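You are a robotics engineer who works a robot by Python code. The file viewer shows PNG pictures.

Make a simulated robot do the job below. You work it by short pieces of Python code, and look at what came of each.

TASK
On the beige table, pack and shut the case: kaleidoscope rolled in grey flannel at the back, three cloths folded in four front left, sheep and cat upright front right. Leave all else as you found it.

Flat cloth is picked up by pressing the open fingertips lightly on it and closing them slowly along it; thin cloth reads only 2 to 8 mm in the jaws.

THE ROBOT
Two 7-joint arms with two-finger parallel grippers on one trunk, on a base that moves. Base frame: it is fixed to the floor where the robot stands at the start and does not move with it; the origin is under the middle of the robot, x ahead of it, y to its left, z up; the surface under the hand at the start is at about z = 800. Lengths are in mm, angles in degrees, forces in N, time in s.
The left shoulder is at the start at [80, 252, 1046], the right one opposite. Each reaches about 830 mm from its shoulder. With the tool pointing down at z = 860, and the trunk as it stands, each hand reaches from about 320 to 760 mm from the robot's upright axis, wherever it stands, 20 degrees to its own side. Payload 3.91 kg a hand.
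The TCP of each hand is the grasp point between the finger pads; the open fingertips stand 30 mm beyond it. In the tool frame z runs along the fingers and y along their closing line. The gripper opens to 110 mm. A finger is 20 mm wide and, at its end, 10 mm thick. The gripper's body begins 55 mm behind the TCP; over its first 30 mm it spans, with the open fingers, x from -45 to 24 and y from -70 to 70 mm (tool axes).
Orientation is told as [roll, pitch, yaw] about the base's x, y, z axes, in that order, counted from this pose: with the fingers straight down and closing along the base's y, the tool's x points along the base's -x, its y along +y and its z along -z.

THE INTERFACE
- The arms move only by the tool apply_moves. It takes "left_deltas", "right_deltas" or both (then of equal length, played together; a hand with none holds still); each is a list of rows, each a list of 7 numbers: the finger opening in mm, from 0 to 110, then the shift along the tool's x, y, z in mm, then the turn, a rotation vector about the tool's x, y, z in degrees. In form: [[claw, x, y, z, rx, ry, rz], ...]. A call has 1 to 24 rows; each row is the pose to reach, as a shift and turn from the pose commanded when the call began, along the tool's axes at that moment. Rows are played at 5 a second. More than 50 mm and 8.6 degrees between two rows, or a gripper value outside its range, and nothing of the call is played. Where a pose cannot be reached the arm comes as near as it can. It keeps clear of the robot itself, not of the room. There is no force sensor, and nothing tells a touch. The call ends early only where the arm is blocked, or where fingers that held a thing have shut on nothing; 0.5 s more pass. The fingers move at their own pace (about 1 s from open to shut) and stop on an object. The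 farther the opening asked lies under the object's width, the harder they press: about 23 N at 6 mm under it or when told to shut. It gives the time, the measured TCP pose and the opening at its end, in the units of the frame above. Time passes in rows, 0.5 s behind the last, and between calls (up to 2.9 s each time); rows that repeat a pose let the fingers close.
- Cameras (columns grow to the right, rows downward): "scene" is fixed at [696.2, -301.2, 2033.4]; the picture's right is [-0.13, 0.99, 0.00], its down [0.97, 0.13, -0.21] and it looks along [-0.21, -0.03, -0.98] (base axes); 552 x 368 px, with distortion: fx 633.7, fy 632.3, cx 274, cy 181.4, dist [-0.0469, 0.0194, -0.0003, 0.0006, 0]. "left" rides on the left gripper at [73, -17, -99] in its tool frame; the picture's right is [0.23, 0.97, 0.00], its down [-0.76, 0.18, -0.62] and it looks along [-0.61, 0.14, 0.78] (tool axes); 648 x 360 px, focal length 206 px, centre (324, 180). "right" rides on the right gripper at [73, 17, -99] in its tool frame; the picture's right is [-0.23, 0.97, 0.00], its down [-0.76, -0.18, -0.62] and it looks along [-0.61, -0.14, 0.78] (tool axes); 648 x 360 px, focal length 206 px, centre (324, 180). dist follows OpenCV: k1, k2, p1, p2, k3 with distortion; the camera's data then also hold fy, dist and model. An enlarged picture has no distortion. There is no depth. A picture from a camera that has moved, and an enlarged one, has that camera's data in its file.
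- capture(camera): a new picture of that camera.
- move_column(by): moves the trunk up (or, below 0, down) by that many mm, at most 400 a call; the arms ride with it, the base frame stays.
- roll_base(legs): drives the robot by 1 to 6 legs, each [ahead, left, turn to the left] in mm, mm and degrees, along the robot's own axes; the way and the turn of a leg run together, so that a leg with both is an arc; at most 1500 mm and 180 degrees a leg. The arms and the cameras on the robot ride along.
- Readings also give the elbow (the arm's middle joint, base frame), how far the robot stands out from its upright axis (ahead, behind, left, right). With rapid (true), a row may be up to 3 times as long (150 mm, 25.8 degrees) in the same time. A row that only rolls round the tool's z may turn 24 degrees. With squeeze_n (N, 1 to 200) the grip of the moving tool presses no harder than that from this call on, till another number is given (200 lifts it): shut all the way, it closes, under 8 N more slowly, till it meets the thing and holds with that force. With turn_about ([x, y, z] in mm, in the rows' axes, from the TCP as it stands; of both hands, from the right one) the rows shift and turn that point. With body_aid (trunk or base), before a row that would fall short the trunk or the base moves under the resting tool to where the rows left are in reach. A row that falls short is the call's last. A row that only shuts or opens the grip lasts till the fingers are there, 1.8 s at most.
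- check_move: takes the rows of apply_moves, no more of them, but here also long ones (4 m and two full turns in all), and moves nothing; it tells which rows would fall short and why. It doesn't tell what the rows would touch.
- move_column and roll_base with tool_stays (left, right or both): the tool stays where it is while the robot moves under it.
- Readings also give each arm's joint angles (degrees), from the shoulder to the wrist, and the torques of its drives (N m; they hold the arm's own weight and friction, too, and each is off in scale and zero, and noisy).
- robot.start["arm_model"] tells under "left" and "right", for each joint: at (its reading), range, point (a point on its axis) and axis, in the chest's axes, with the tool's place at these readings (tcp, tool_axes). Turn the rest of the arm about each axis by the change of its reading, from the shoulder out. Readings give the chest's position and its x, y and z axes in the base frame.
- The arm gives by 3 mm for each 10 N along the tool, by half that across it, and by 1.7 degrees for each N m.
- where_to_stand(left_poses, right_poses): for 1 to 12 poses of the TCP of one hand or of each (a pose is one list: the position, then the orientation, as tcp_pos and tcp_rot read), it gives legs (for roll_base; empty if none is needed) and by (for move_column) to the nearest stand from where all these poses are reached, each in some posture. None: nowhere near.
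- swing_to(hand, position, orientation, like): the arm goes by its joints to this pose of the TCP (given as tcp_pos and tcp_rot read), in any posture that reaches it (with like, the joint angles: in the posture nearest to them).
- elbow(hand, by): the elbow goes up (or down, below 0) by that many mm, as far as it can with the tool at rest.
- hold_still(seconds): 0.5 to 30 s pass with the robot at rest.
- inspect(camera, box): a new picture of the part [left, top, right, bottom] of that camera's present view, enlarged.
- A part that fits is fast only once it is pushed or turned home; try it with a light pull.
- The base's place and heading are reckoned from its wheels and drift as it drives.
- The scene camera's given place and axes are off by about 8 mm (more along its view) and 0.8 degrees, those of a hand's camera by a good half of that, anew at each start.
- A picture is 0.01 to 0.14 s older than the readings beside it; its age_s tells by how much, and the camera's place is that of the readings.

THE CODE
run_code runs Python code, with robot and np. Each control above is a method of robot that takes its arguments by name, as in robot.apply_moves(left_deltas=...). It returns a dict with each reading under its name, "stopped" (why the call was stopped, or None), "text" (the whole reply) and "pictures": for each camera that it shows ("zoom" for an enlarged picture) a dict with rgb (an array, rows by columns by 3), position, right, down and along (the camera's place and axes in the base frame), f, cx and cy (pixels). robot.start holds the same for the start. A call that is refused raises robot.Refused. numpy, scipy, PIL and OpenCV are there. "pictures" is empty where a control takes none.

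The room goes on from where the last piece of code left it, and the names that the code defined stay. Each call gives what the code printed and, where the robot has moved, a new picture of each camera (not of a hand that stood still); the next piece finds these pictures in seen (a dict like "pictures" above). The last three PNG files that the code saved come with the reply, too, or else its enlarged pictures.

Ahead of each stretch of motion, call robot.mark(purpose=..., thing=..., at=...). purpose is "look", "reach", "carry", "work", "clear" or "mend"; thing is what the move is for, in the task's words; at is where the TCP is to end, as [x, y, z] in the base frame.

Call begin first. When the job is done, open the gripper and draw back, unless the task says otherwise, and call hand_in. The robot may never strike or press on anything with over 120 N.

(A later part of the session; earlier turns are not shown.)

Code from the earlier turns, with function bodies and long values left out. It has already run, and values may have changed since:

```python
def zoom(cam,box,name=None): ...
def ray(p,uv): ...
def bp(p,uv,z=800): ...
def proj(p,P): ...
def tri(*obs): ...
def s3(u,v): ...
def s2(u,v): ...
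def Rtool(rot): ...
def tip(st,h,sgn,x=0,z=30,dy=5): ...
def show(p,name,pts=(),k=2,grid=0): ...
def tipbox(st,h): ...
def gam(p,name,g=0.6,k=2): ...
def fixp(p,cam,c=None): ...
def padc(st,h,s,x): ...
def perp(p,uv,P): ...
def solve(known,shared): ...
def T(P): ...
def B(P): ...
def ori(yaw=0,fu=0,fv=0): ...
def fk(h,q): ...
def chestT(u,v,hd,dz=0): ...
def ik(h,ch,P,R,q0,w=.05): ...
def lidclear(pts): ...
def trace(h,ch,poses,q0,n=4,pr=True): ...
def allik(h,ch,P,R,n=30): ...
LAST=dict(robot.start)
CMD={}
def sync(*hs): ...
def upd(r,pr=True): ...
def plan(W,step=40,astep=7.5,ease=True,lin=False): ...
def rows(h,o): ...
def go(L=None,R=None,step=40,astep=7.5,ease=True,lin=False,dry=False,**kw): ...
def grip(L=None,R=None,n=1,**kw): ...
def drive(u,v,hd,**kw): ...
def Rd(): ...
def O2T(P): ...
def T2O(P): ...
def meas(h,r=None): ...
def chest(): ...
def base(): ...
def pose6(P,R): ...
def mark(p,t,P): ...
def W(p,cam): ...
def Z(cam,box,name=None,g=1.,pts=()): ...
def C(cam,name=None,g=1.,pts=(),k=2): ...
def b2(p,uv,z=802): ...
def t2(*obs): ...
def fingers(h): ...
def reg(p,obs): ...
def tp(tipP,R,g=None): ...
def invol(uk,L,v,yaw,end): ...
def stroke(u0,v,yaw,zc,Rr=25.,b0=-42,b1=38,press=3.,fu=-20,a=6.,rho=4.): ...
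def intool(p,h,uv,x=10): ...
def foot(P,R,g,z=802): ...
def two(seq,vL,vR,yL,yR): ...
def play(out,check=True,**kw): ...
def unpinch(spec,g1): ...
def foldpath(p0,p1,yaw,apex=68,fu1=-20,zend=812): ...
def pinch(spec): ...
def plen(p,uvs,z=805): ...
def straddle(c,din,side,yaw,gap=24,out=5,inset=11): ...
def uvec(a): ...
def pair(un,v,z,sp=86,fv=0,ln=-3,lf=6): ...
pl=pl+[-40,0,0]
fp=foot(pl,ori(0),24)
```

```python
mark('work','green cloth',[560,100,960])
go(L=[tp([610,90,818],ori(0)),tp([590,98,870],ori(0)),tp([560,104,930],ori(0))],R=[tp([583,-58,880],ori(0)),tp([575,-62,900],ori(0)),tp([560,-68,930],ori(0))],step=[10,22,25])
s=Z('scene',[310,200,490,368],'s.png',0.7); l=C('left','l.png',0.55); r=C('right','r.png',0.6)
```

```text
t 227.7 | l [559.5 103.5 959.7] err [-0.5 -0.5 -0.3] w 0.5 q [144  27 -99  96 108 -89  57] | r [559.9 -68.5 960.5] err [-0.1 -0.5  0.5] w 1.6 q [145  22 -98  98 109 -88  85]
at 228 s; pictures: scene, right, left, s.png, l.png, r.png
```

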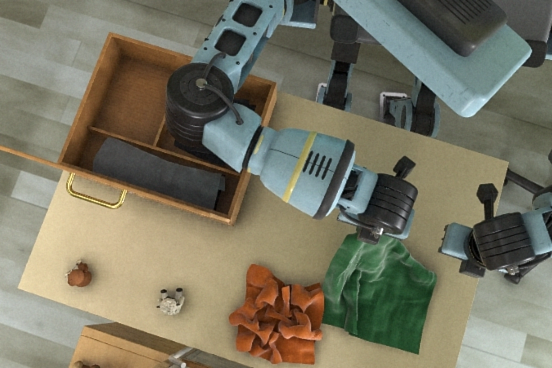

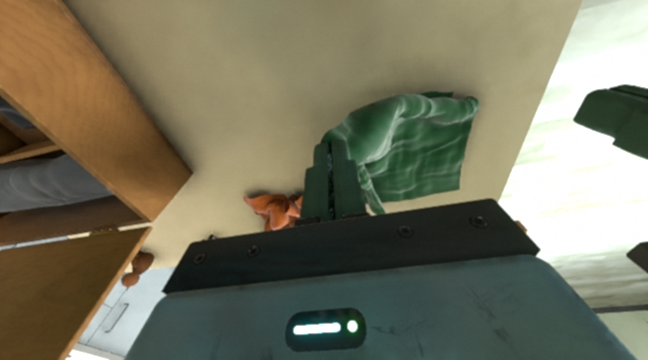

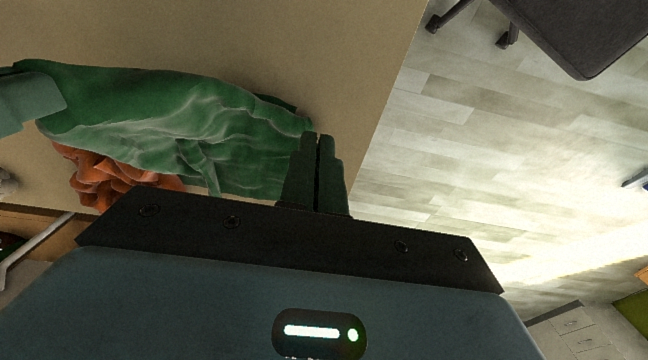

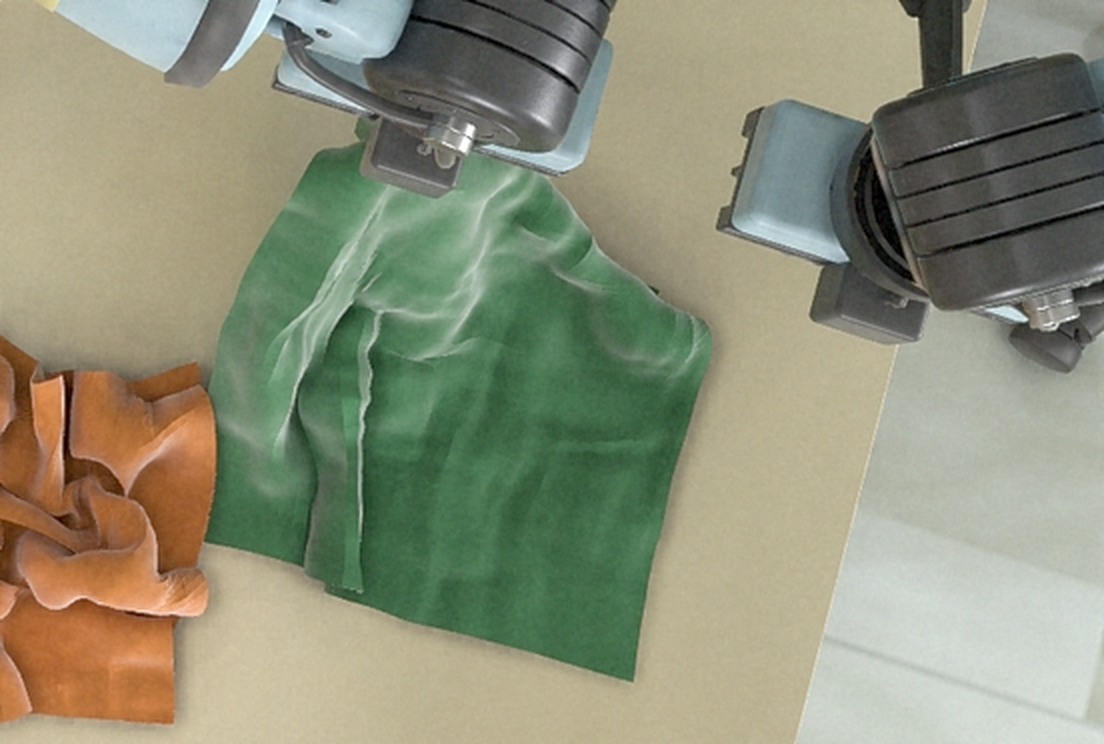

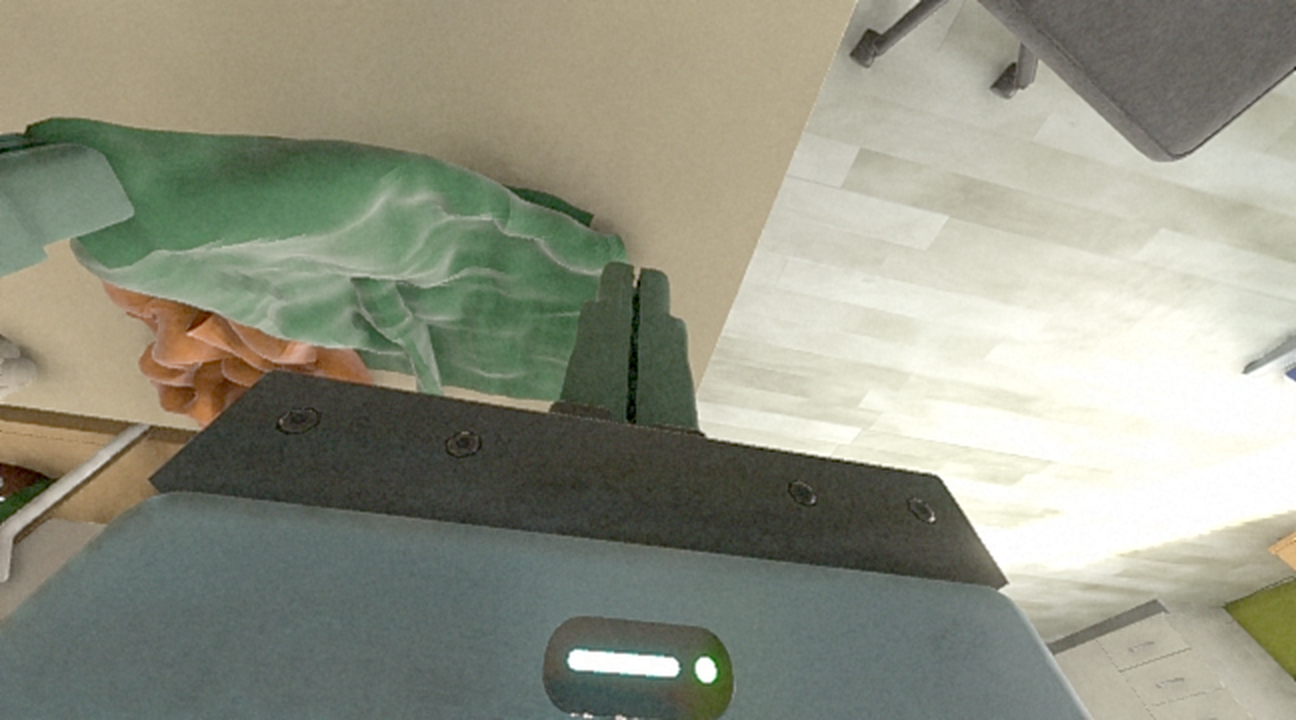

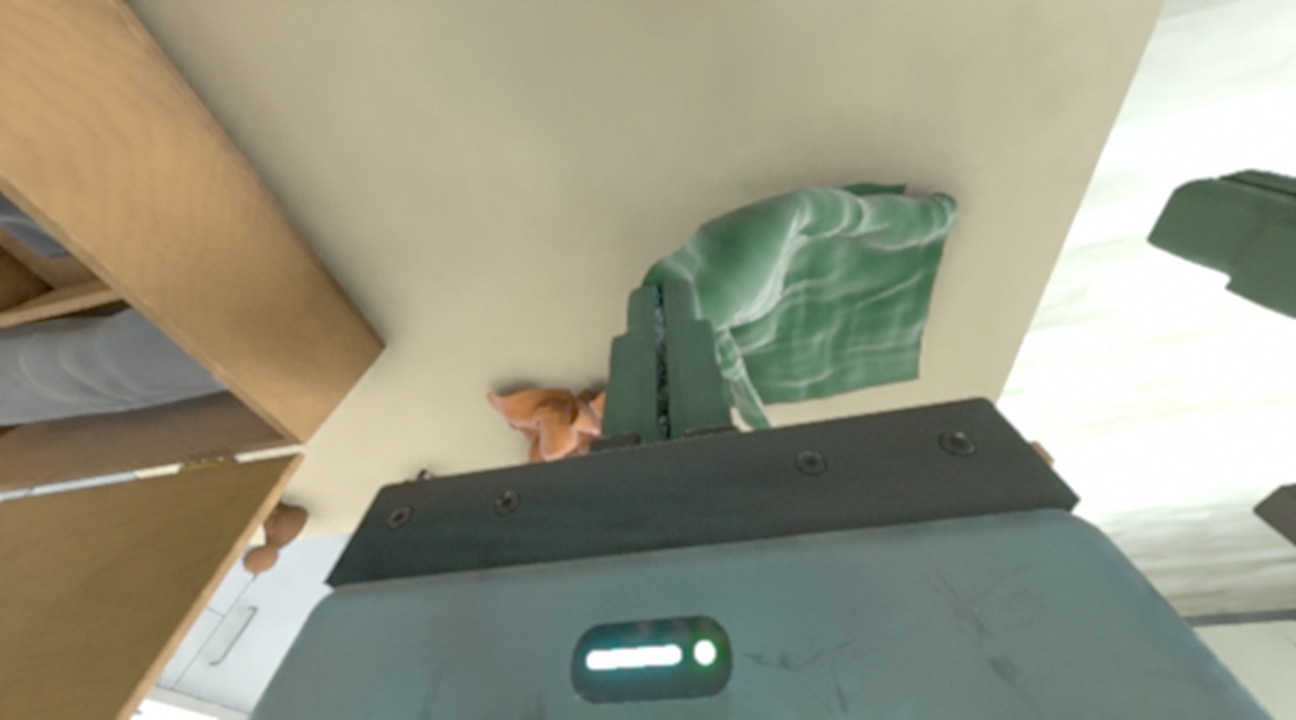

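```python
mark('mend','green cloth',[640,10,915])
go(L=[tp([590,75,915],ori(-35),26),tp([635,10,885],ori(-85),26)],R=[tp([505,-62,895],ori(0)),tp([440,-55,860],ori(0))],step=22)
s=Z('scene',[290,170,470,350],'s.png',0.7); l=C('left','l.png',0.55); r=C('right','r.png',0.6)
```

```text
t 230.8 | l [635.2   9.9 914.8] err [ 0.2 -0.1 -0.2] w 25.7 q [134   7 -95  70 101 -90 -33] | r [440.4 -55.2 890. ] err [ 0.4 -0.2  0. ] w 1.6 q [ 143   18 -101  120  104  -77  108]
at 231 s; pictures: scene, right, left, s.png, l.png, r.png
```

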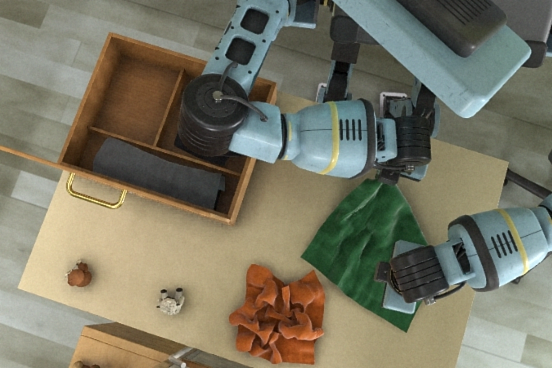

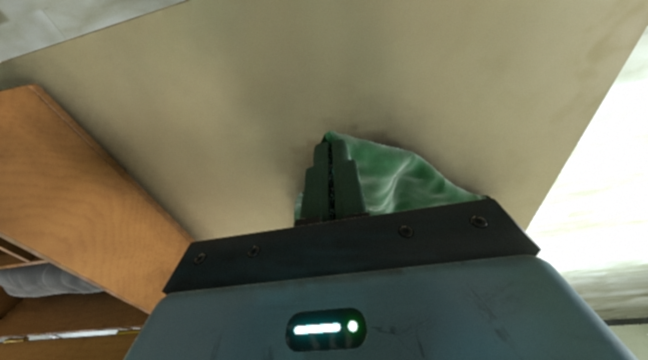

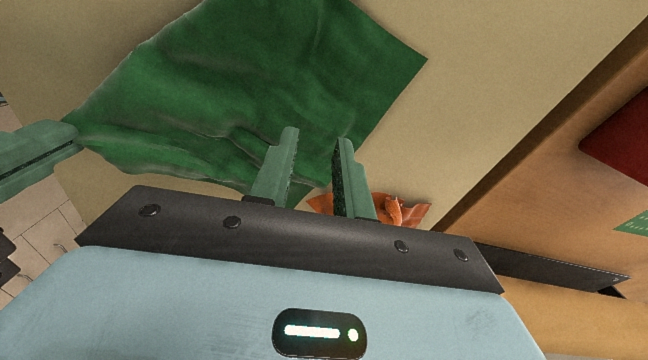

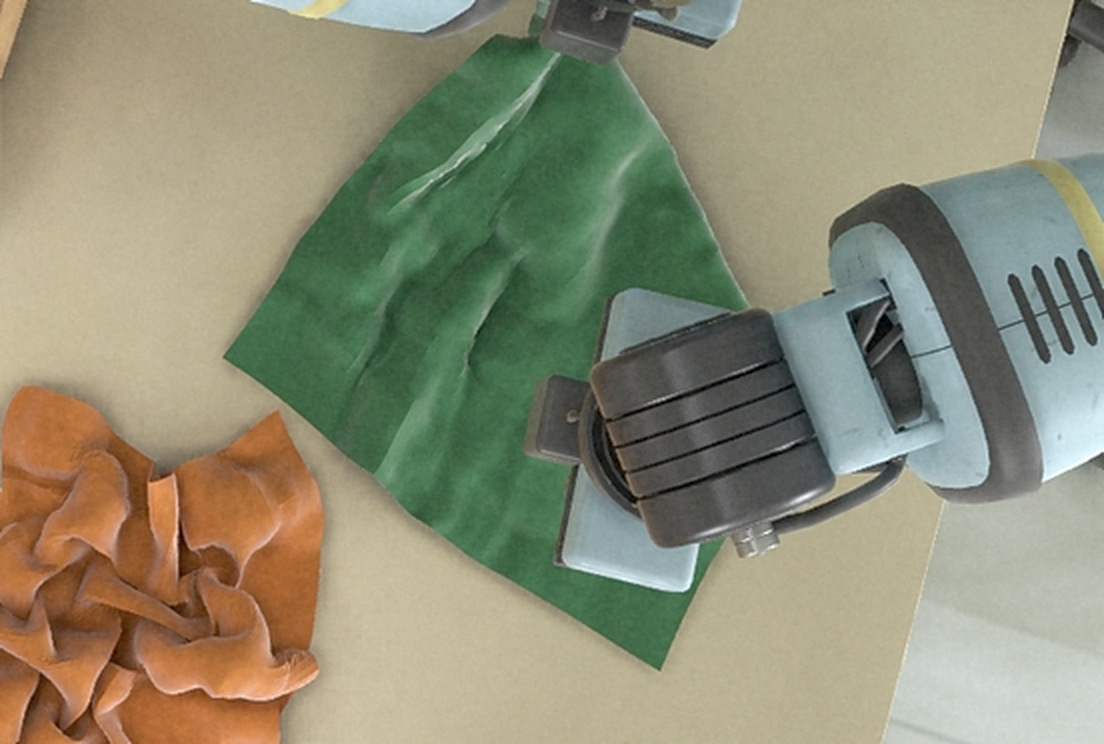

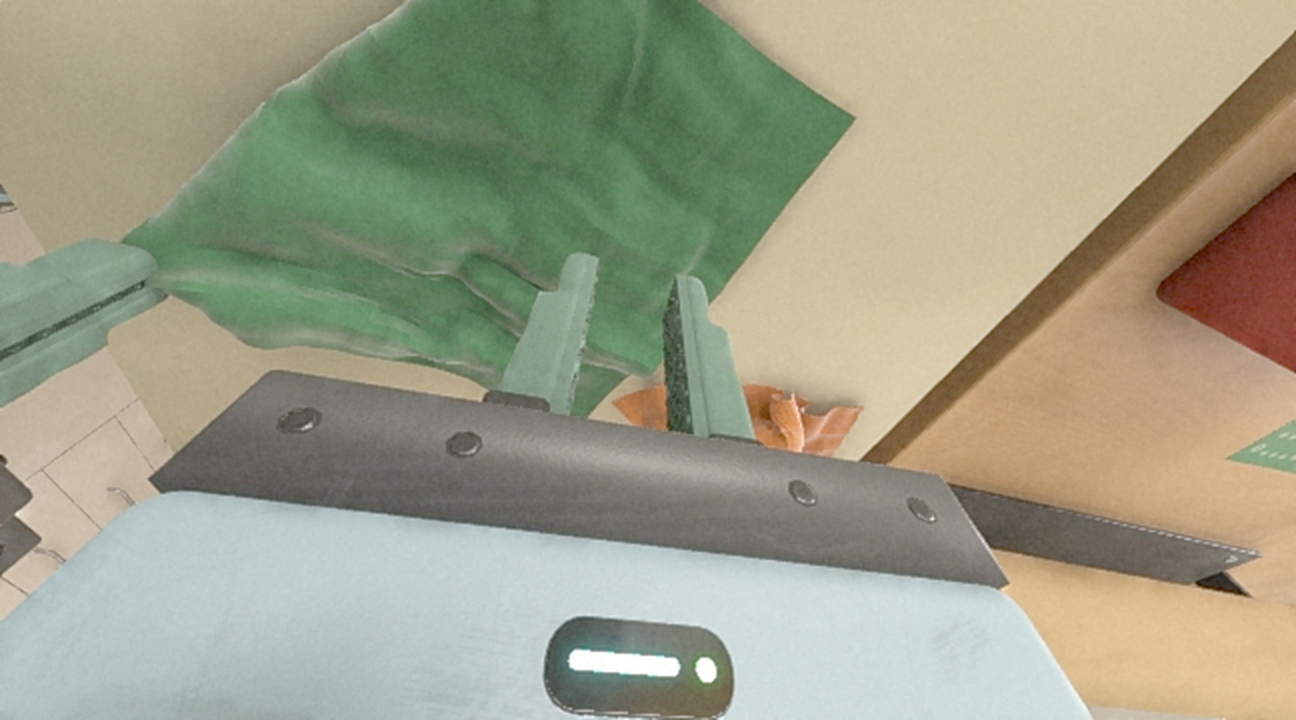

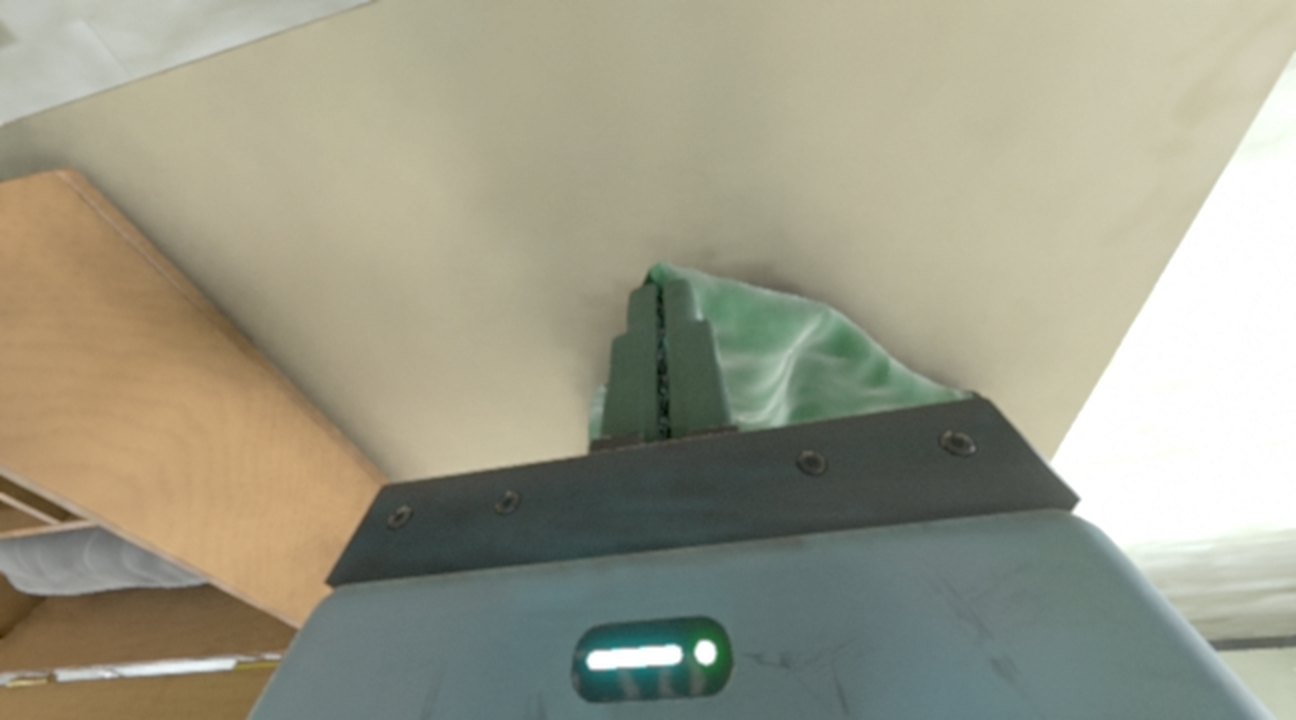

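```python
A=b2(s,(223,356),803); print('far-right',A,'along right edge',b2(s,(295,245),804),b2(s,(340,188),808),'far edge',b2(s,(330,440),803),'far-left',b2(s,(660,671),803),b2(l,(856,118),803))
ch=chest()
trace('left',ch,[tp([628,-108,802],ori(-108))[:2]],LAST['left_joint angles'])
```

```text
far-right [ 639.8 -155.7  803. ] along right edge [ 579.1 -139.1  804. ] [ 546.9 -127.   808. ] far edge [661.6 -96.  803. ] far-left [715.  80. 803.] [715.9  78.7 803. ]
left [ 628. -108.  832.] err 0.0 [126. -11. -98.  56.  97. -84. -52.] elb [ 434.  131. 1049.] lid 187
at 231 s; pictures: none, as the robot has not moved
```

```python
pl=np.array([622,-138,801.5]); Rl=ori(-105)
mark('reach','green cloth',pl+[0,0,55])
go(L=[tp([628,-70,865],ori(-97),26),tp(pl+[0,0,24],Rl,26)],R=[tp([440,-105,850],ori(-4)),tp([440,-130,845],ori(-6))],step=25)
fp=foot(pl,Rl,26)
s=Z('scene',[270,170,450,350],'s.png',0.7,fp); l=C('left','l.png',0.55,fp)
```

```text
left hand would fall short: row 7, 8 (row 7: the arm would meet the robot's body; short by 9.0 mm and 1.0 degrees; no clear posture reaches the last pose from here; it does with the base 0.0 mm ahead and -100.0 to the left; it does with the tool turned by [-6.0, -14.0, 0.0] degrees about the base axes; with body_aid the robot looks for a place from which the rows are in reach)
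Traceback (most recent call last):
  File "code126", line 3, in <module>
    go(L=[tp([628,-70,865],ori(-97),26),tp(pl+[0,0,24],Rl,26)],R=[tp([440,-105,850],ori(-4)),tp([440,-130,845],ori(-6))],step=25)
    ~~^^^^^^^^^^^^^^^^^^^^^^^^^^^^^^^^^^^^^^^^^^^^^^^^^^^^^^^^^^^^^^^^^^^^^^^^^^^^^^^^^^^^^^^^^^^^^^^^^^^^^^^^^^^^^^^^^^^^^^^^^^^
  File "code16", line 70, in go
    return play(out,**kw)
  File "code62", line 9, in play
    if 'every row is in reach' not in t: print(t); raise RuntimeError('not in reach')
                                                   ^^^^^^^^^^^^^^^^^^^^^^^^^^^^^^^^^^
RuntimeError: not in reach
at 231 s; pictures: scene
```

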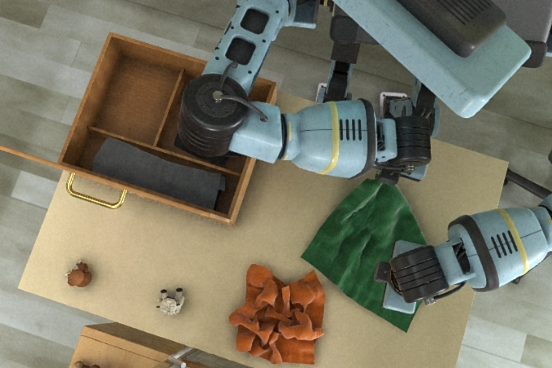

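```python
b0=base()
drive(b0[0]-10,b0[1],-2)
go(L=[tp(pl+[0,0,24],Rl,26)],R=[tp([440,-133,845],ori(-12))],step=25)
fp=foot(pl,Rl,26)
s=Z('scene',[270,170,450,350],'s.png',0.7,fp); l=C('left','l.png',0.55,fp)
```

```text
t 232.3 stopped None
  left [ 634.3 -113.6  914.9] err [0. 0. 0.] w 25.7 q [134.   7. -95.  70. 101. -90. -33.] elb [ 476.  152. 1099.]
  right [ 430.  -135.8  890. ] err [0. 0. 0.] w 1.6 q [ 143.   18. -101.  120.  104.  -77.  108.] elb [ 433. -438. 1141.]
base [ 55.8 -93.2  -2.1]
t 233.5 | l [ 621.9 -138.2  855.7] err [-0.1 -0.2  0.2] w 25.7 q [129   4 -97  70  97 -86 -37] | r [ 439.6 -133.4  874.7] err [-0.4 -0.4 -0.3] w 1.6 q [ 141   18 -102  118  102  -76  108]
at 233 s; pictures: scene, right, left, s.png, l.png
```

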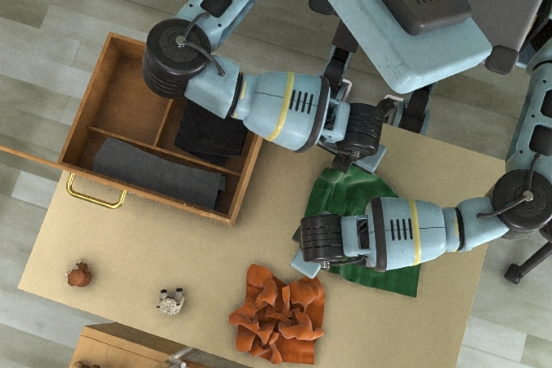

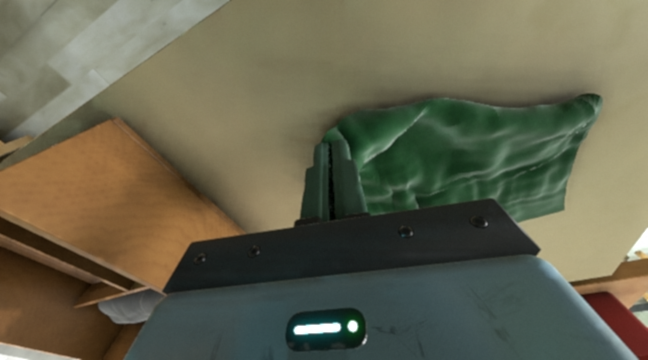

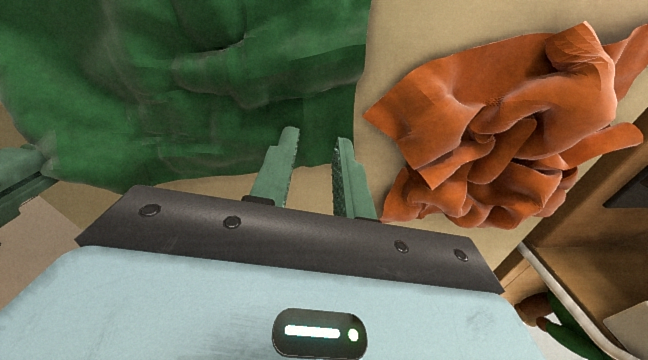

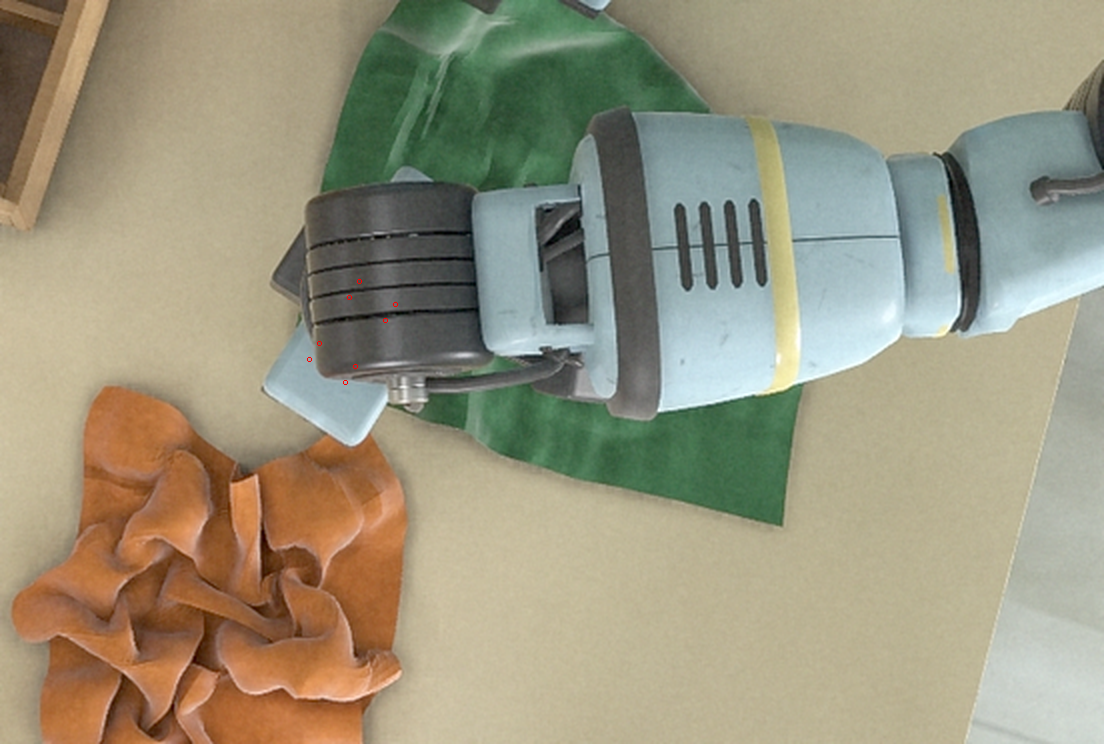

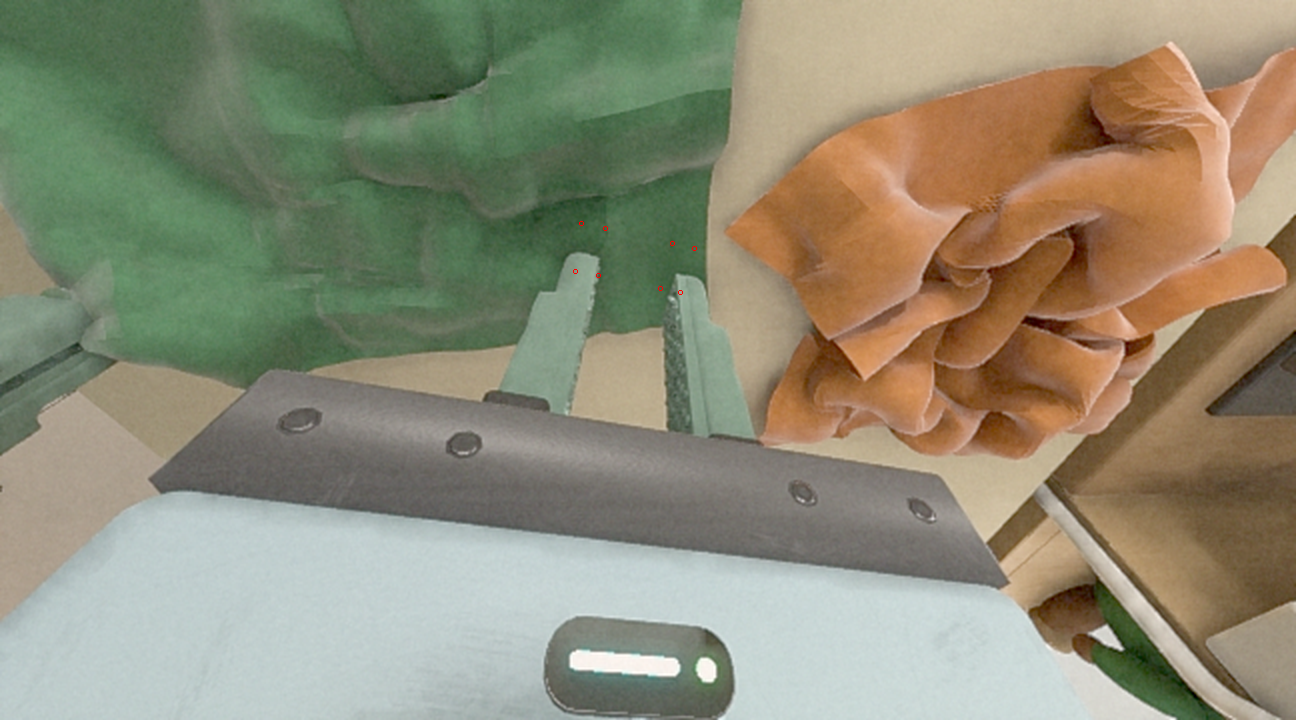

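```python
def isect(a,b,c,d):
    t=np.linalg.solve(np.c_[(b-a)[:2],(c-d)[:2]],(c-a)[:2]); return a+(b-a)*t[0]
a,b,c,d=[b2(l,uv,802.5) for uv in [(712,190),(706,275),(440,353),(660,327)]]
X=isect(a,b,c,d); print(a,b,c,d,X, np.degrees(np.arctan2(*(d-c)[1::-1])))
e=(d-c)/np.linalg.norm(d-c); n=np.array([-e[1],e[0],0]); pl=X-e*24+n*11; pl[2]=801.5; ya=np.degrees(np.arctan2(e[1],e[0])); Rl=ori(-90+ya); print(pl,ya)
fp=foot(pl,Rl,26); l=C('left','l.png',0.55,fp)
```

```text
[ 651.4 -112.3  802.5] [ 650.7 -145.3  802.5] [ 528.3 -180.7  802.5] [ 631.5 -169.8  802.5] [ 650.2 -167.8  802.5] 6.014357187020276
[ 625.2 -159.4  801.5] 6.014357187020275
at 233 s; pictures: l.png
```

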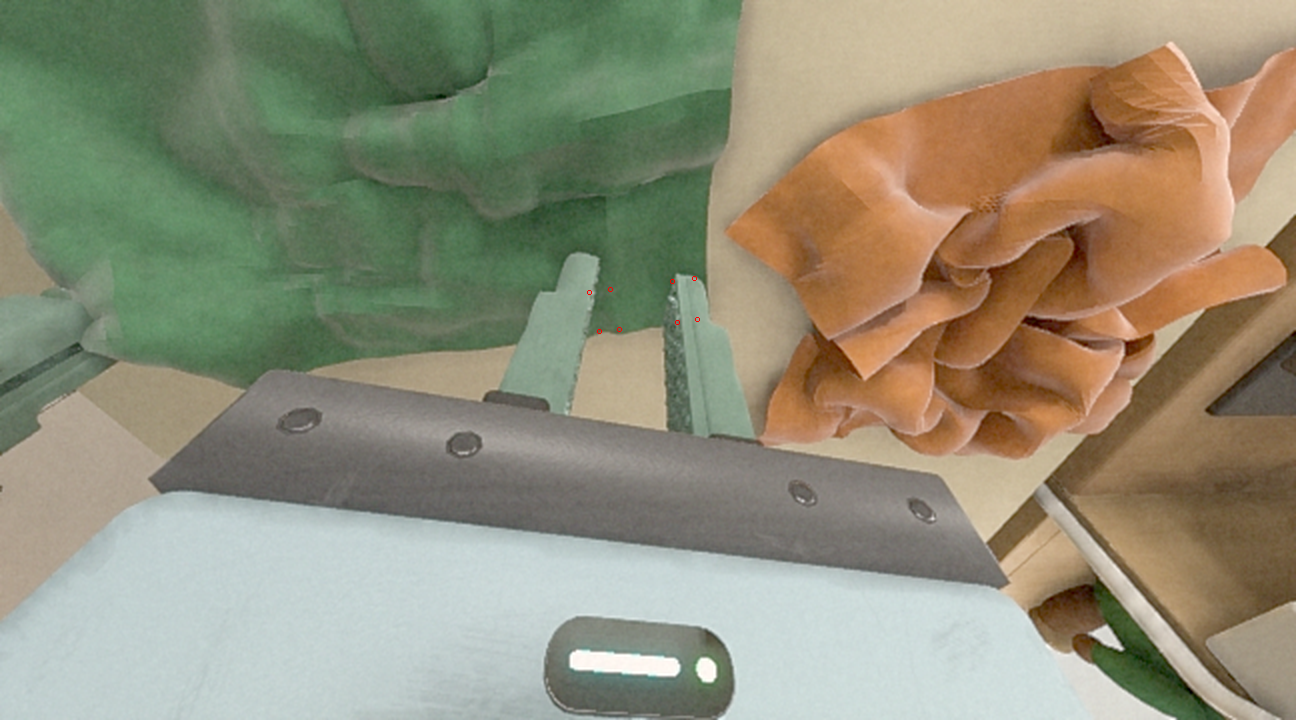

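```python
go(L=[tp(pl+[0,0,9],Rl),tp(pl+[0,0,2],Rl),tp(pl,Rl)],R=[tp([441,-133,843],ori(-10)),tp([444,-134,840],ori(-8)),tp([458,-137,832],ori(-4))],step=[14,6,12])
mark('work','green cloth',pl+[0,0,30])
pinch({'left':e*8})
r=C('right','r.png',0.6)
```

```text
t 235.1 | l [ 624.9 -159.8  834.2] err [-0.3 -0.4  2.7] w 25.7 q [127  -1 -99  65  97 -83 -17] | r [ 457.4 -137.8  861.9] err [-0.6 -0.8 -0.1] w 1.6 q [ 139   18 -103  116  100  -76   96]
t 236.4 | l [ 632.4 -159.   834.3] err [-0.8 -0.4  2.8] w 0.0 q [127  -1 -99  63  97 -84 -19]
at 236 s; pictures: scene, right, left, r.png
```

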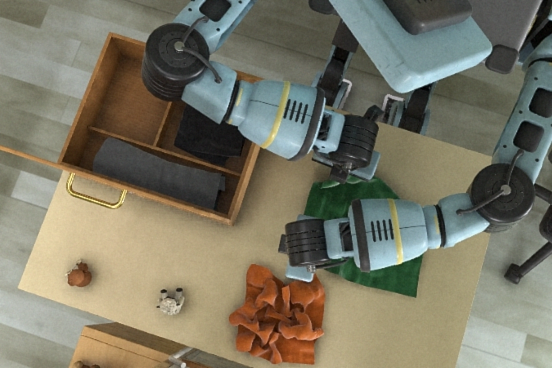

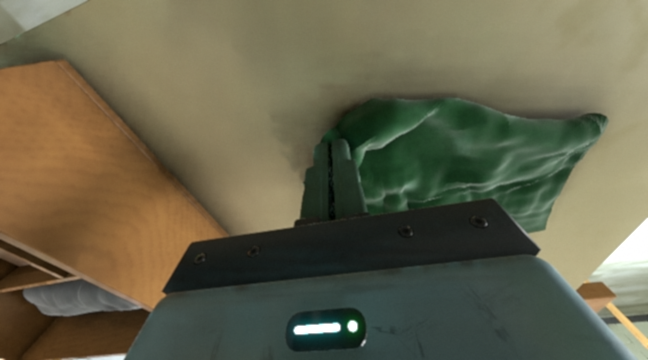

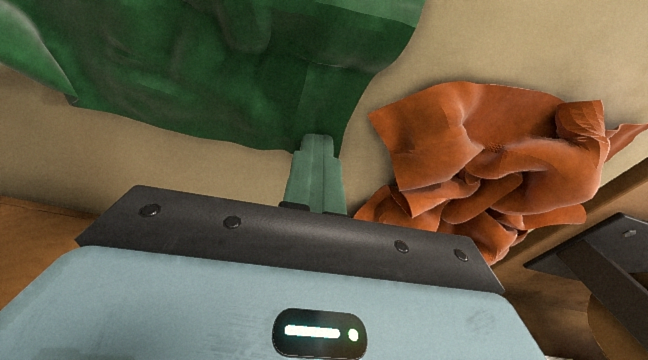

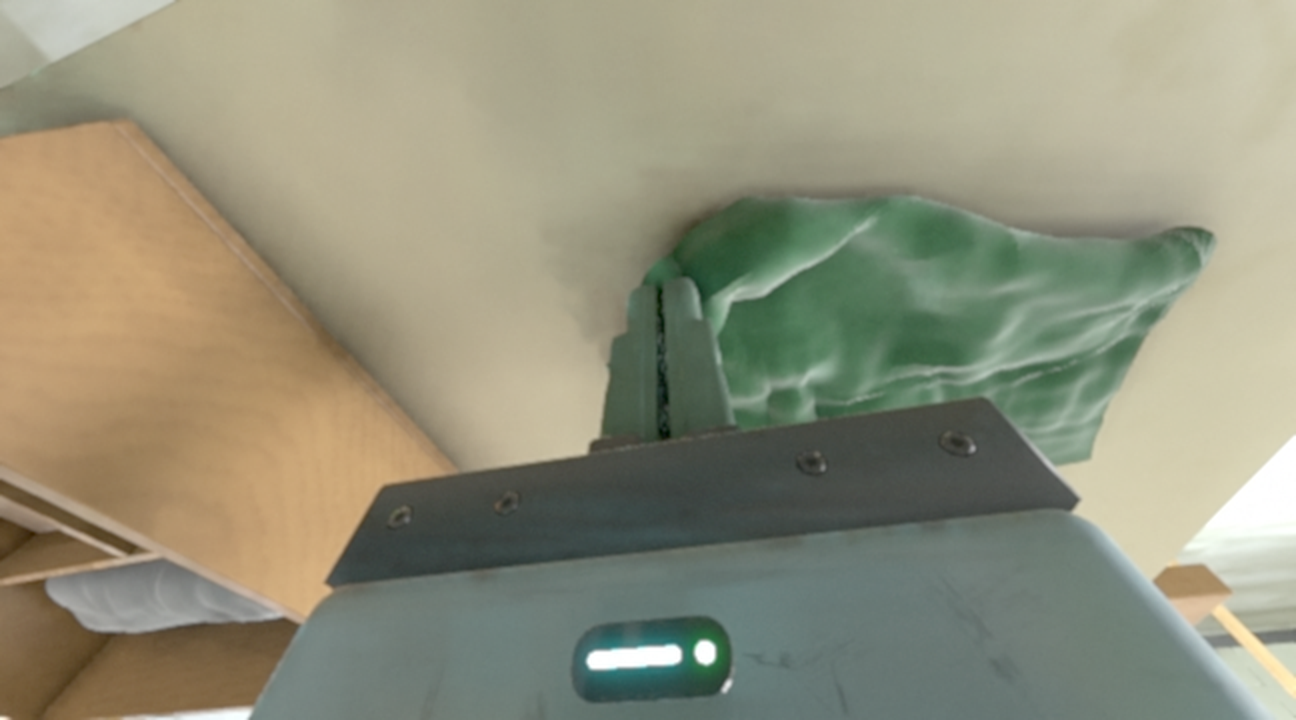

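```python
l=Z('left',[230,70,420,200],'l.png',0.5,[X])
l0=C('left')
print([b2(l0,uv,802.5).round(0) for uv in [(680,310),(700,235),(745,150),(585,302),(400,272)]])
print(LAST['left_joint torques'])
```

```text
[array([ 652., -162.,  802.]), array([ 648., -134.,  802.]), array([ 650., -106.,  802.]), array([ 618., -170.,  802.]), array([ 554., -180.,  802.])]
[18.45, 2.48, 5.67, 0.02, -0.36, 0.29, -0.12]
at 236 s; pictures: l.png
```

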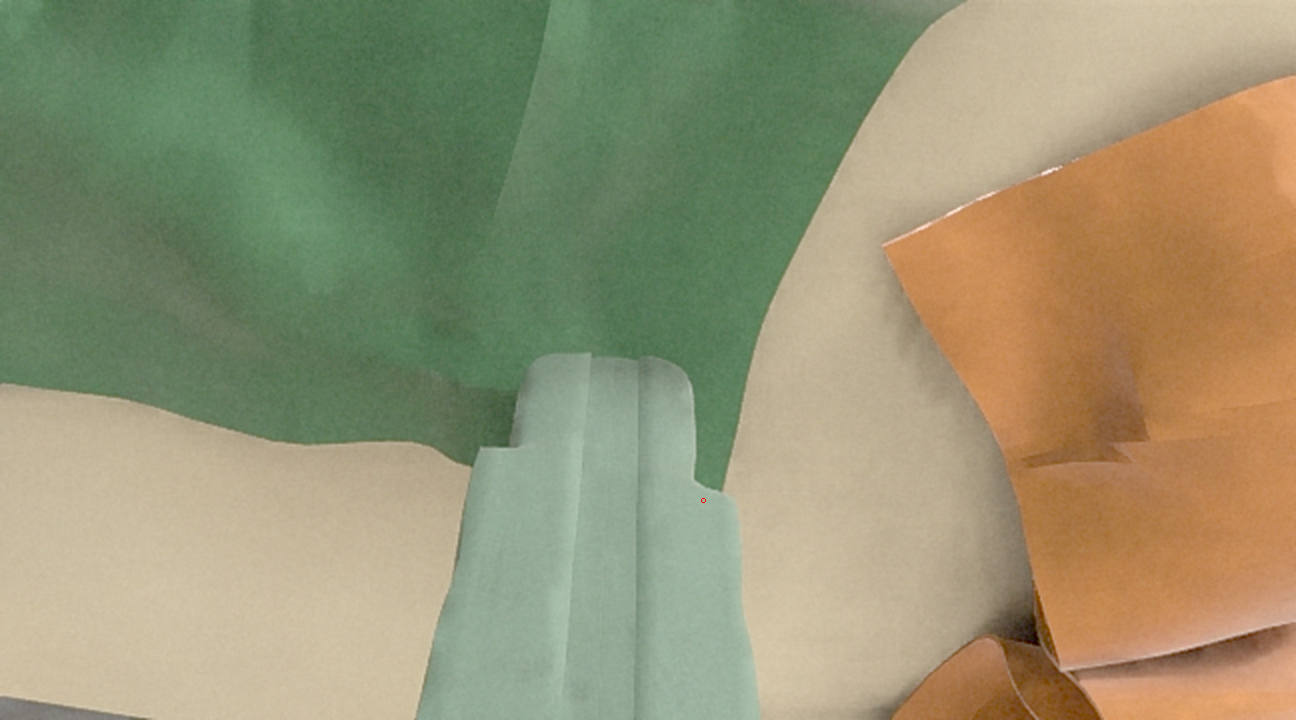

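```python
mark('mend','green cloth',[612,-159,832])
pl=X+[1.5,0,0]-e*36+n*12; pl[2]=800.4
go(L=[tp(CMD['left'][0]+[-2,0,-30+7],Rl,0)])
go(L=[tp(pl+[4,0,8],Rl,48),tp(pl+[0,0,7],Rl,48),tp(pl,Rl,48)],step=[8,3,5])
pinch({'left':e*2})
l=Z('left',[200,40,450,200],'l.png',0.5)
```

```text
t 237.0 | l [ 630.6 -158.4  838.2] err [-0.5  0.2 -0.3] w 0.0 q [127  -1 -99  63  97 -84 -18]
t 238.5 | l [ 614.5 -159.2  834.1] err [-0.2  0.5  3.7] w 47.5 q [127   1 -99  68  96 -83 -15]
t 242.7 | l [ 616.9 -159.8  834.1] err [ 0.2 -0.3  3.7] w 9.7 q [127   0 -98  68  96 -84 -15]
at 243 s; pictures: scene, left, l.png
```

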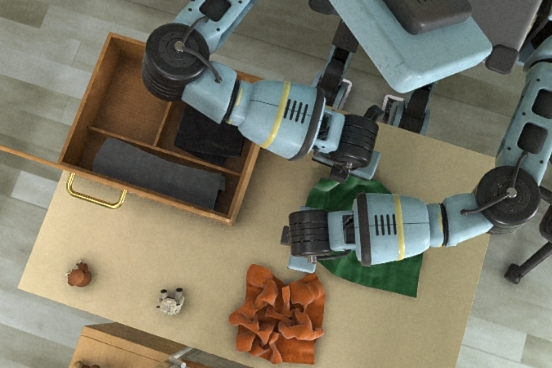

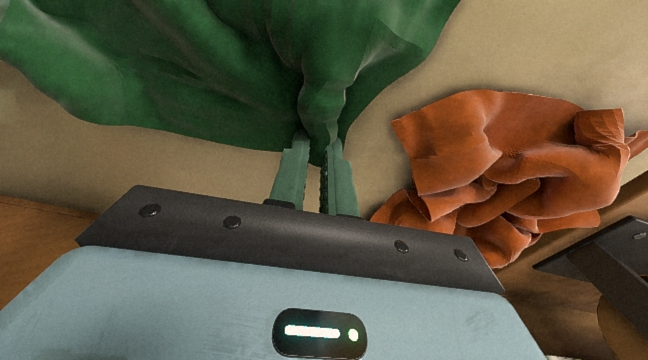

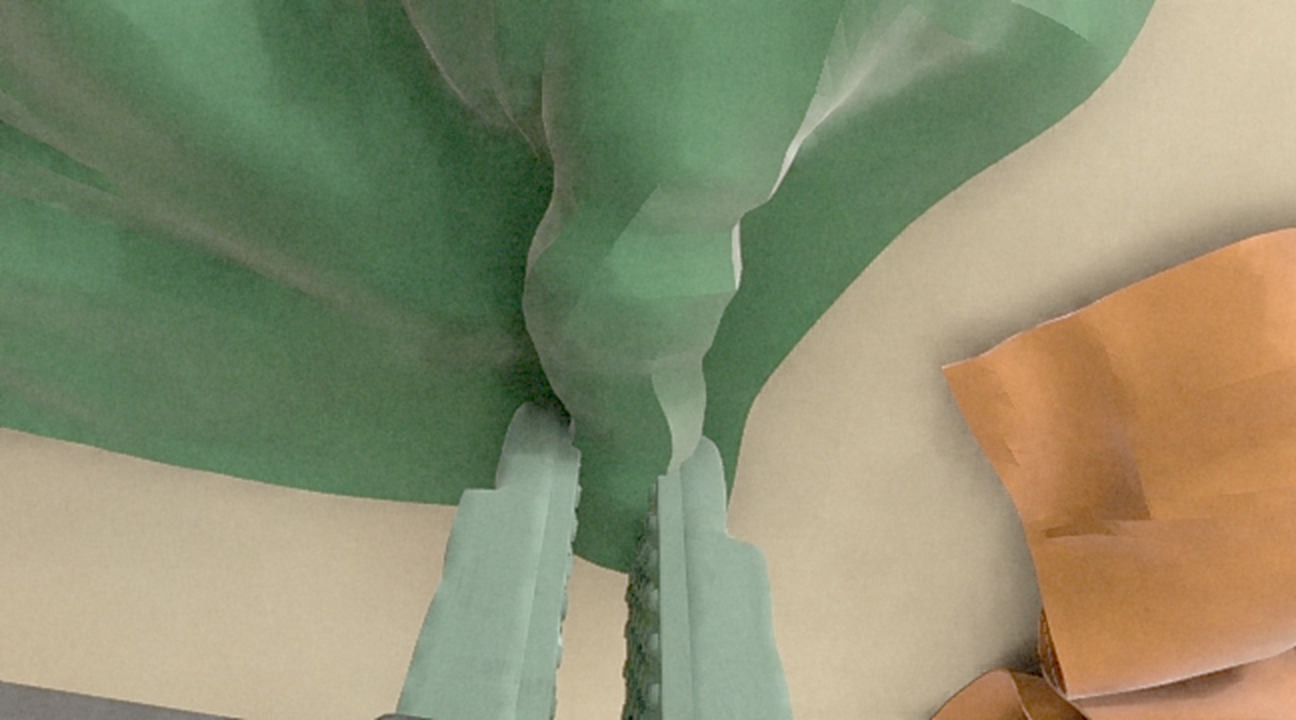

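```python
def pr(cu,cv,h,z,sp,yl,yr,dz=0,fu=0):
    d=np.array([np.cos(np.radians(h)),np.sin(np.radians(h)),0])*sp/2; c=np.array([cu,cv,z])
    return tp(c+d+[0,0,dz/2],ori(yl+h,fu)),tp(c-d-[0,0,dz/2],ori(yr+h,fu))
mark('work','green cloth',[575,116,1085])
a=[pr(537,-147,-8,835,158,-80,3),pr(540,-135,0,880,160,-84,2),pr(547,-95,24,945,163,-88,0),pr(560,-30,60,1012,166,-90,0),pr(575,30,90,1050,170,-90,0,10)]
go(L=[x[0] for x in a],R=[x[1] for x in a],step=[14,25,35,35,35])
s=Z('scene',[290,170,500,350],'s.png',0.7); l=C('left','l.png',0.55); r=C('right','r.png',0.6)
```

```text
t 246.8 | l [ 575.6  114.4 1085.5] err [ 0.6 -0.6  0.5] w 9.5 q [ 156   40  -96   91  116 -105   55] | r [ 575.6  -55.5 1075.3] err [ 0.6 -0.5  0.3] w 1.6 q [ 146   -3  -81   61  107 -107  -23]
at 248 s; pictures: scene, right, left, s.png, l.png, r.png
```

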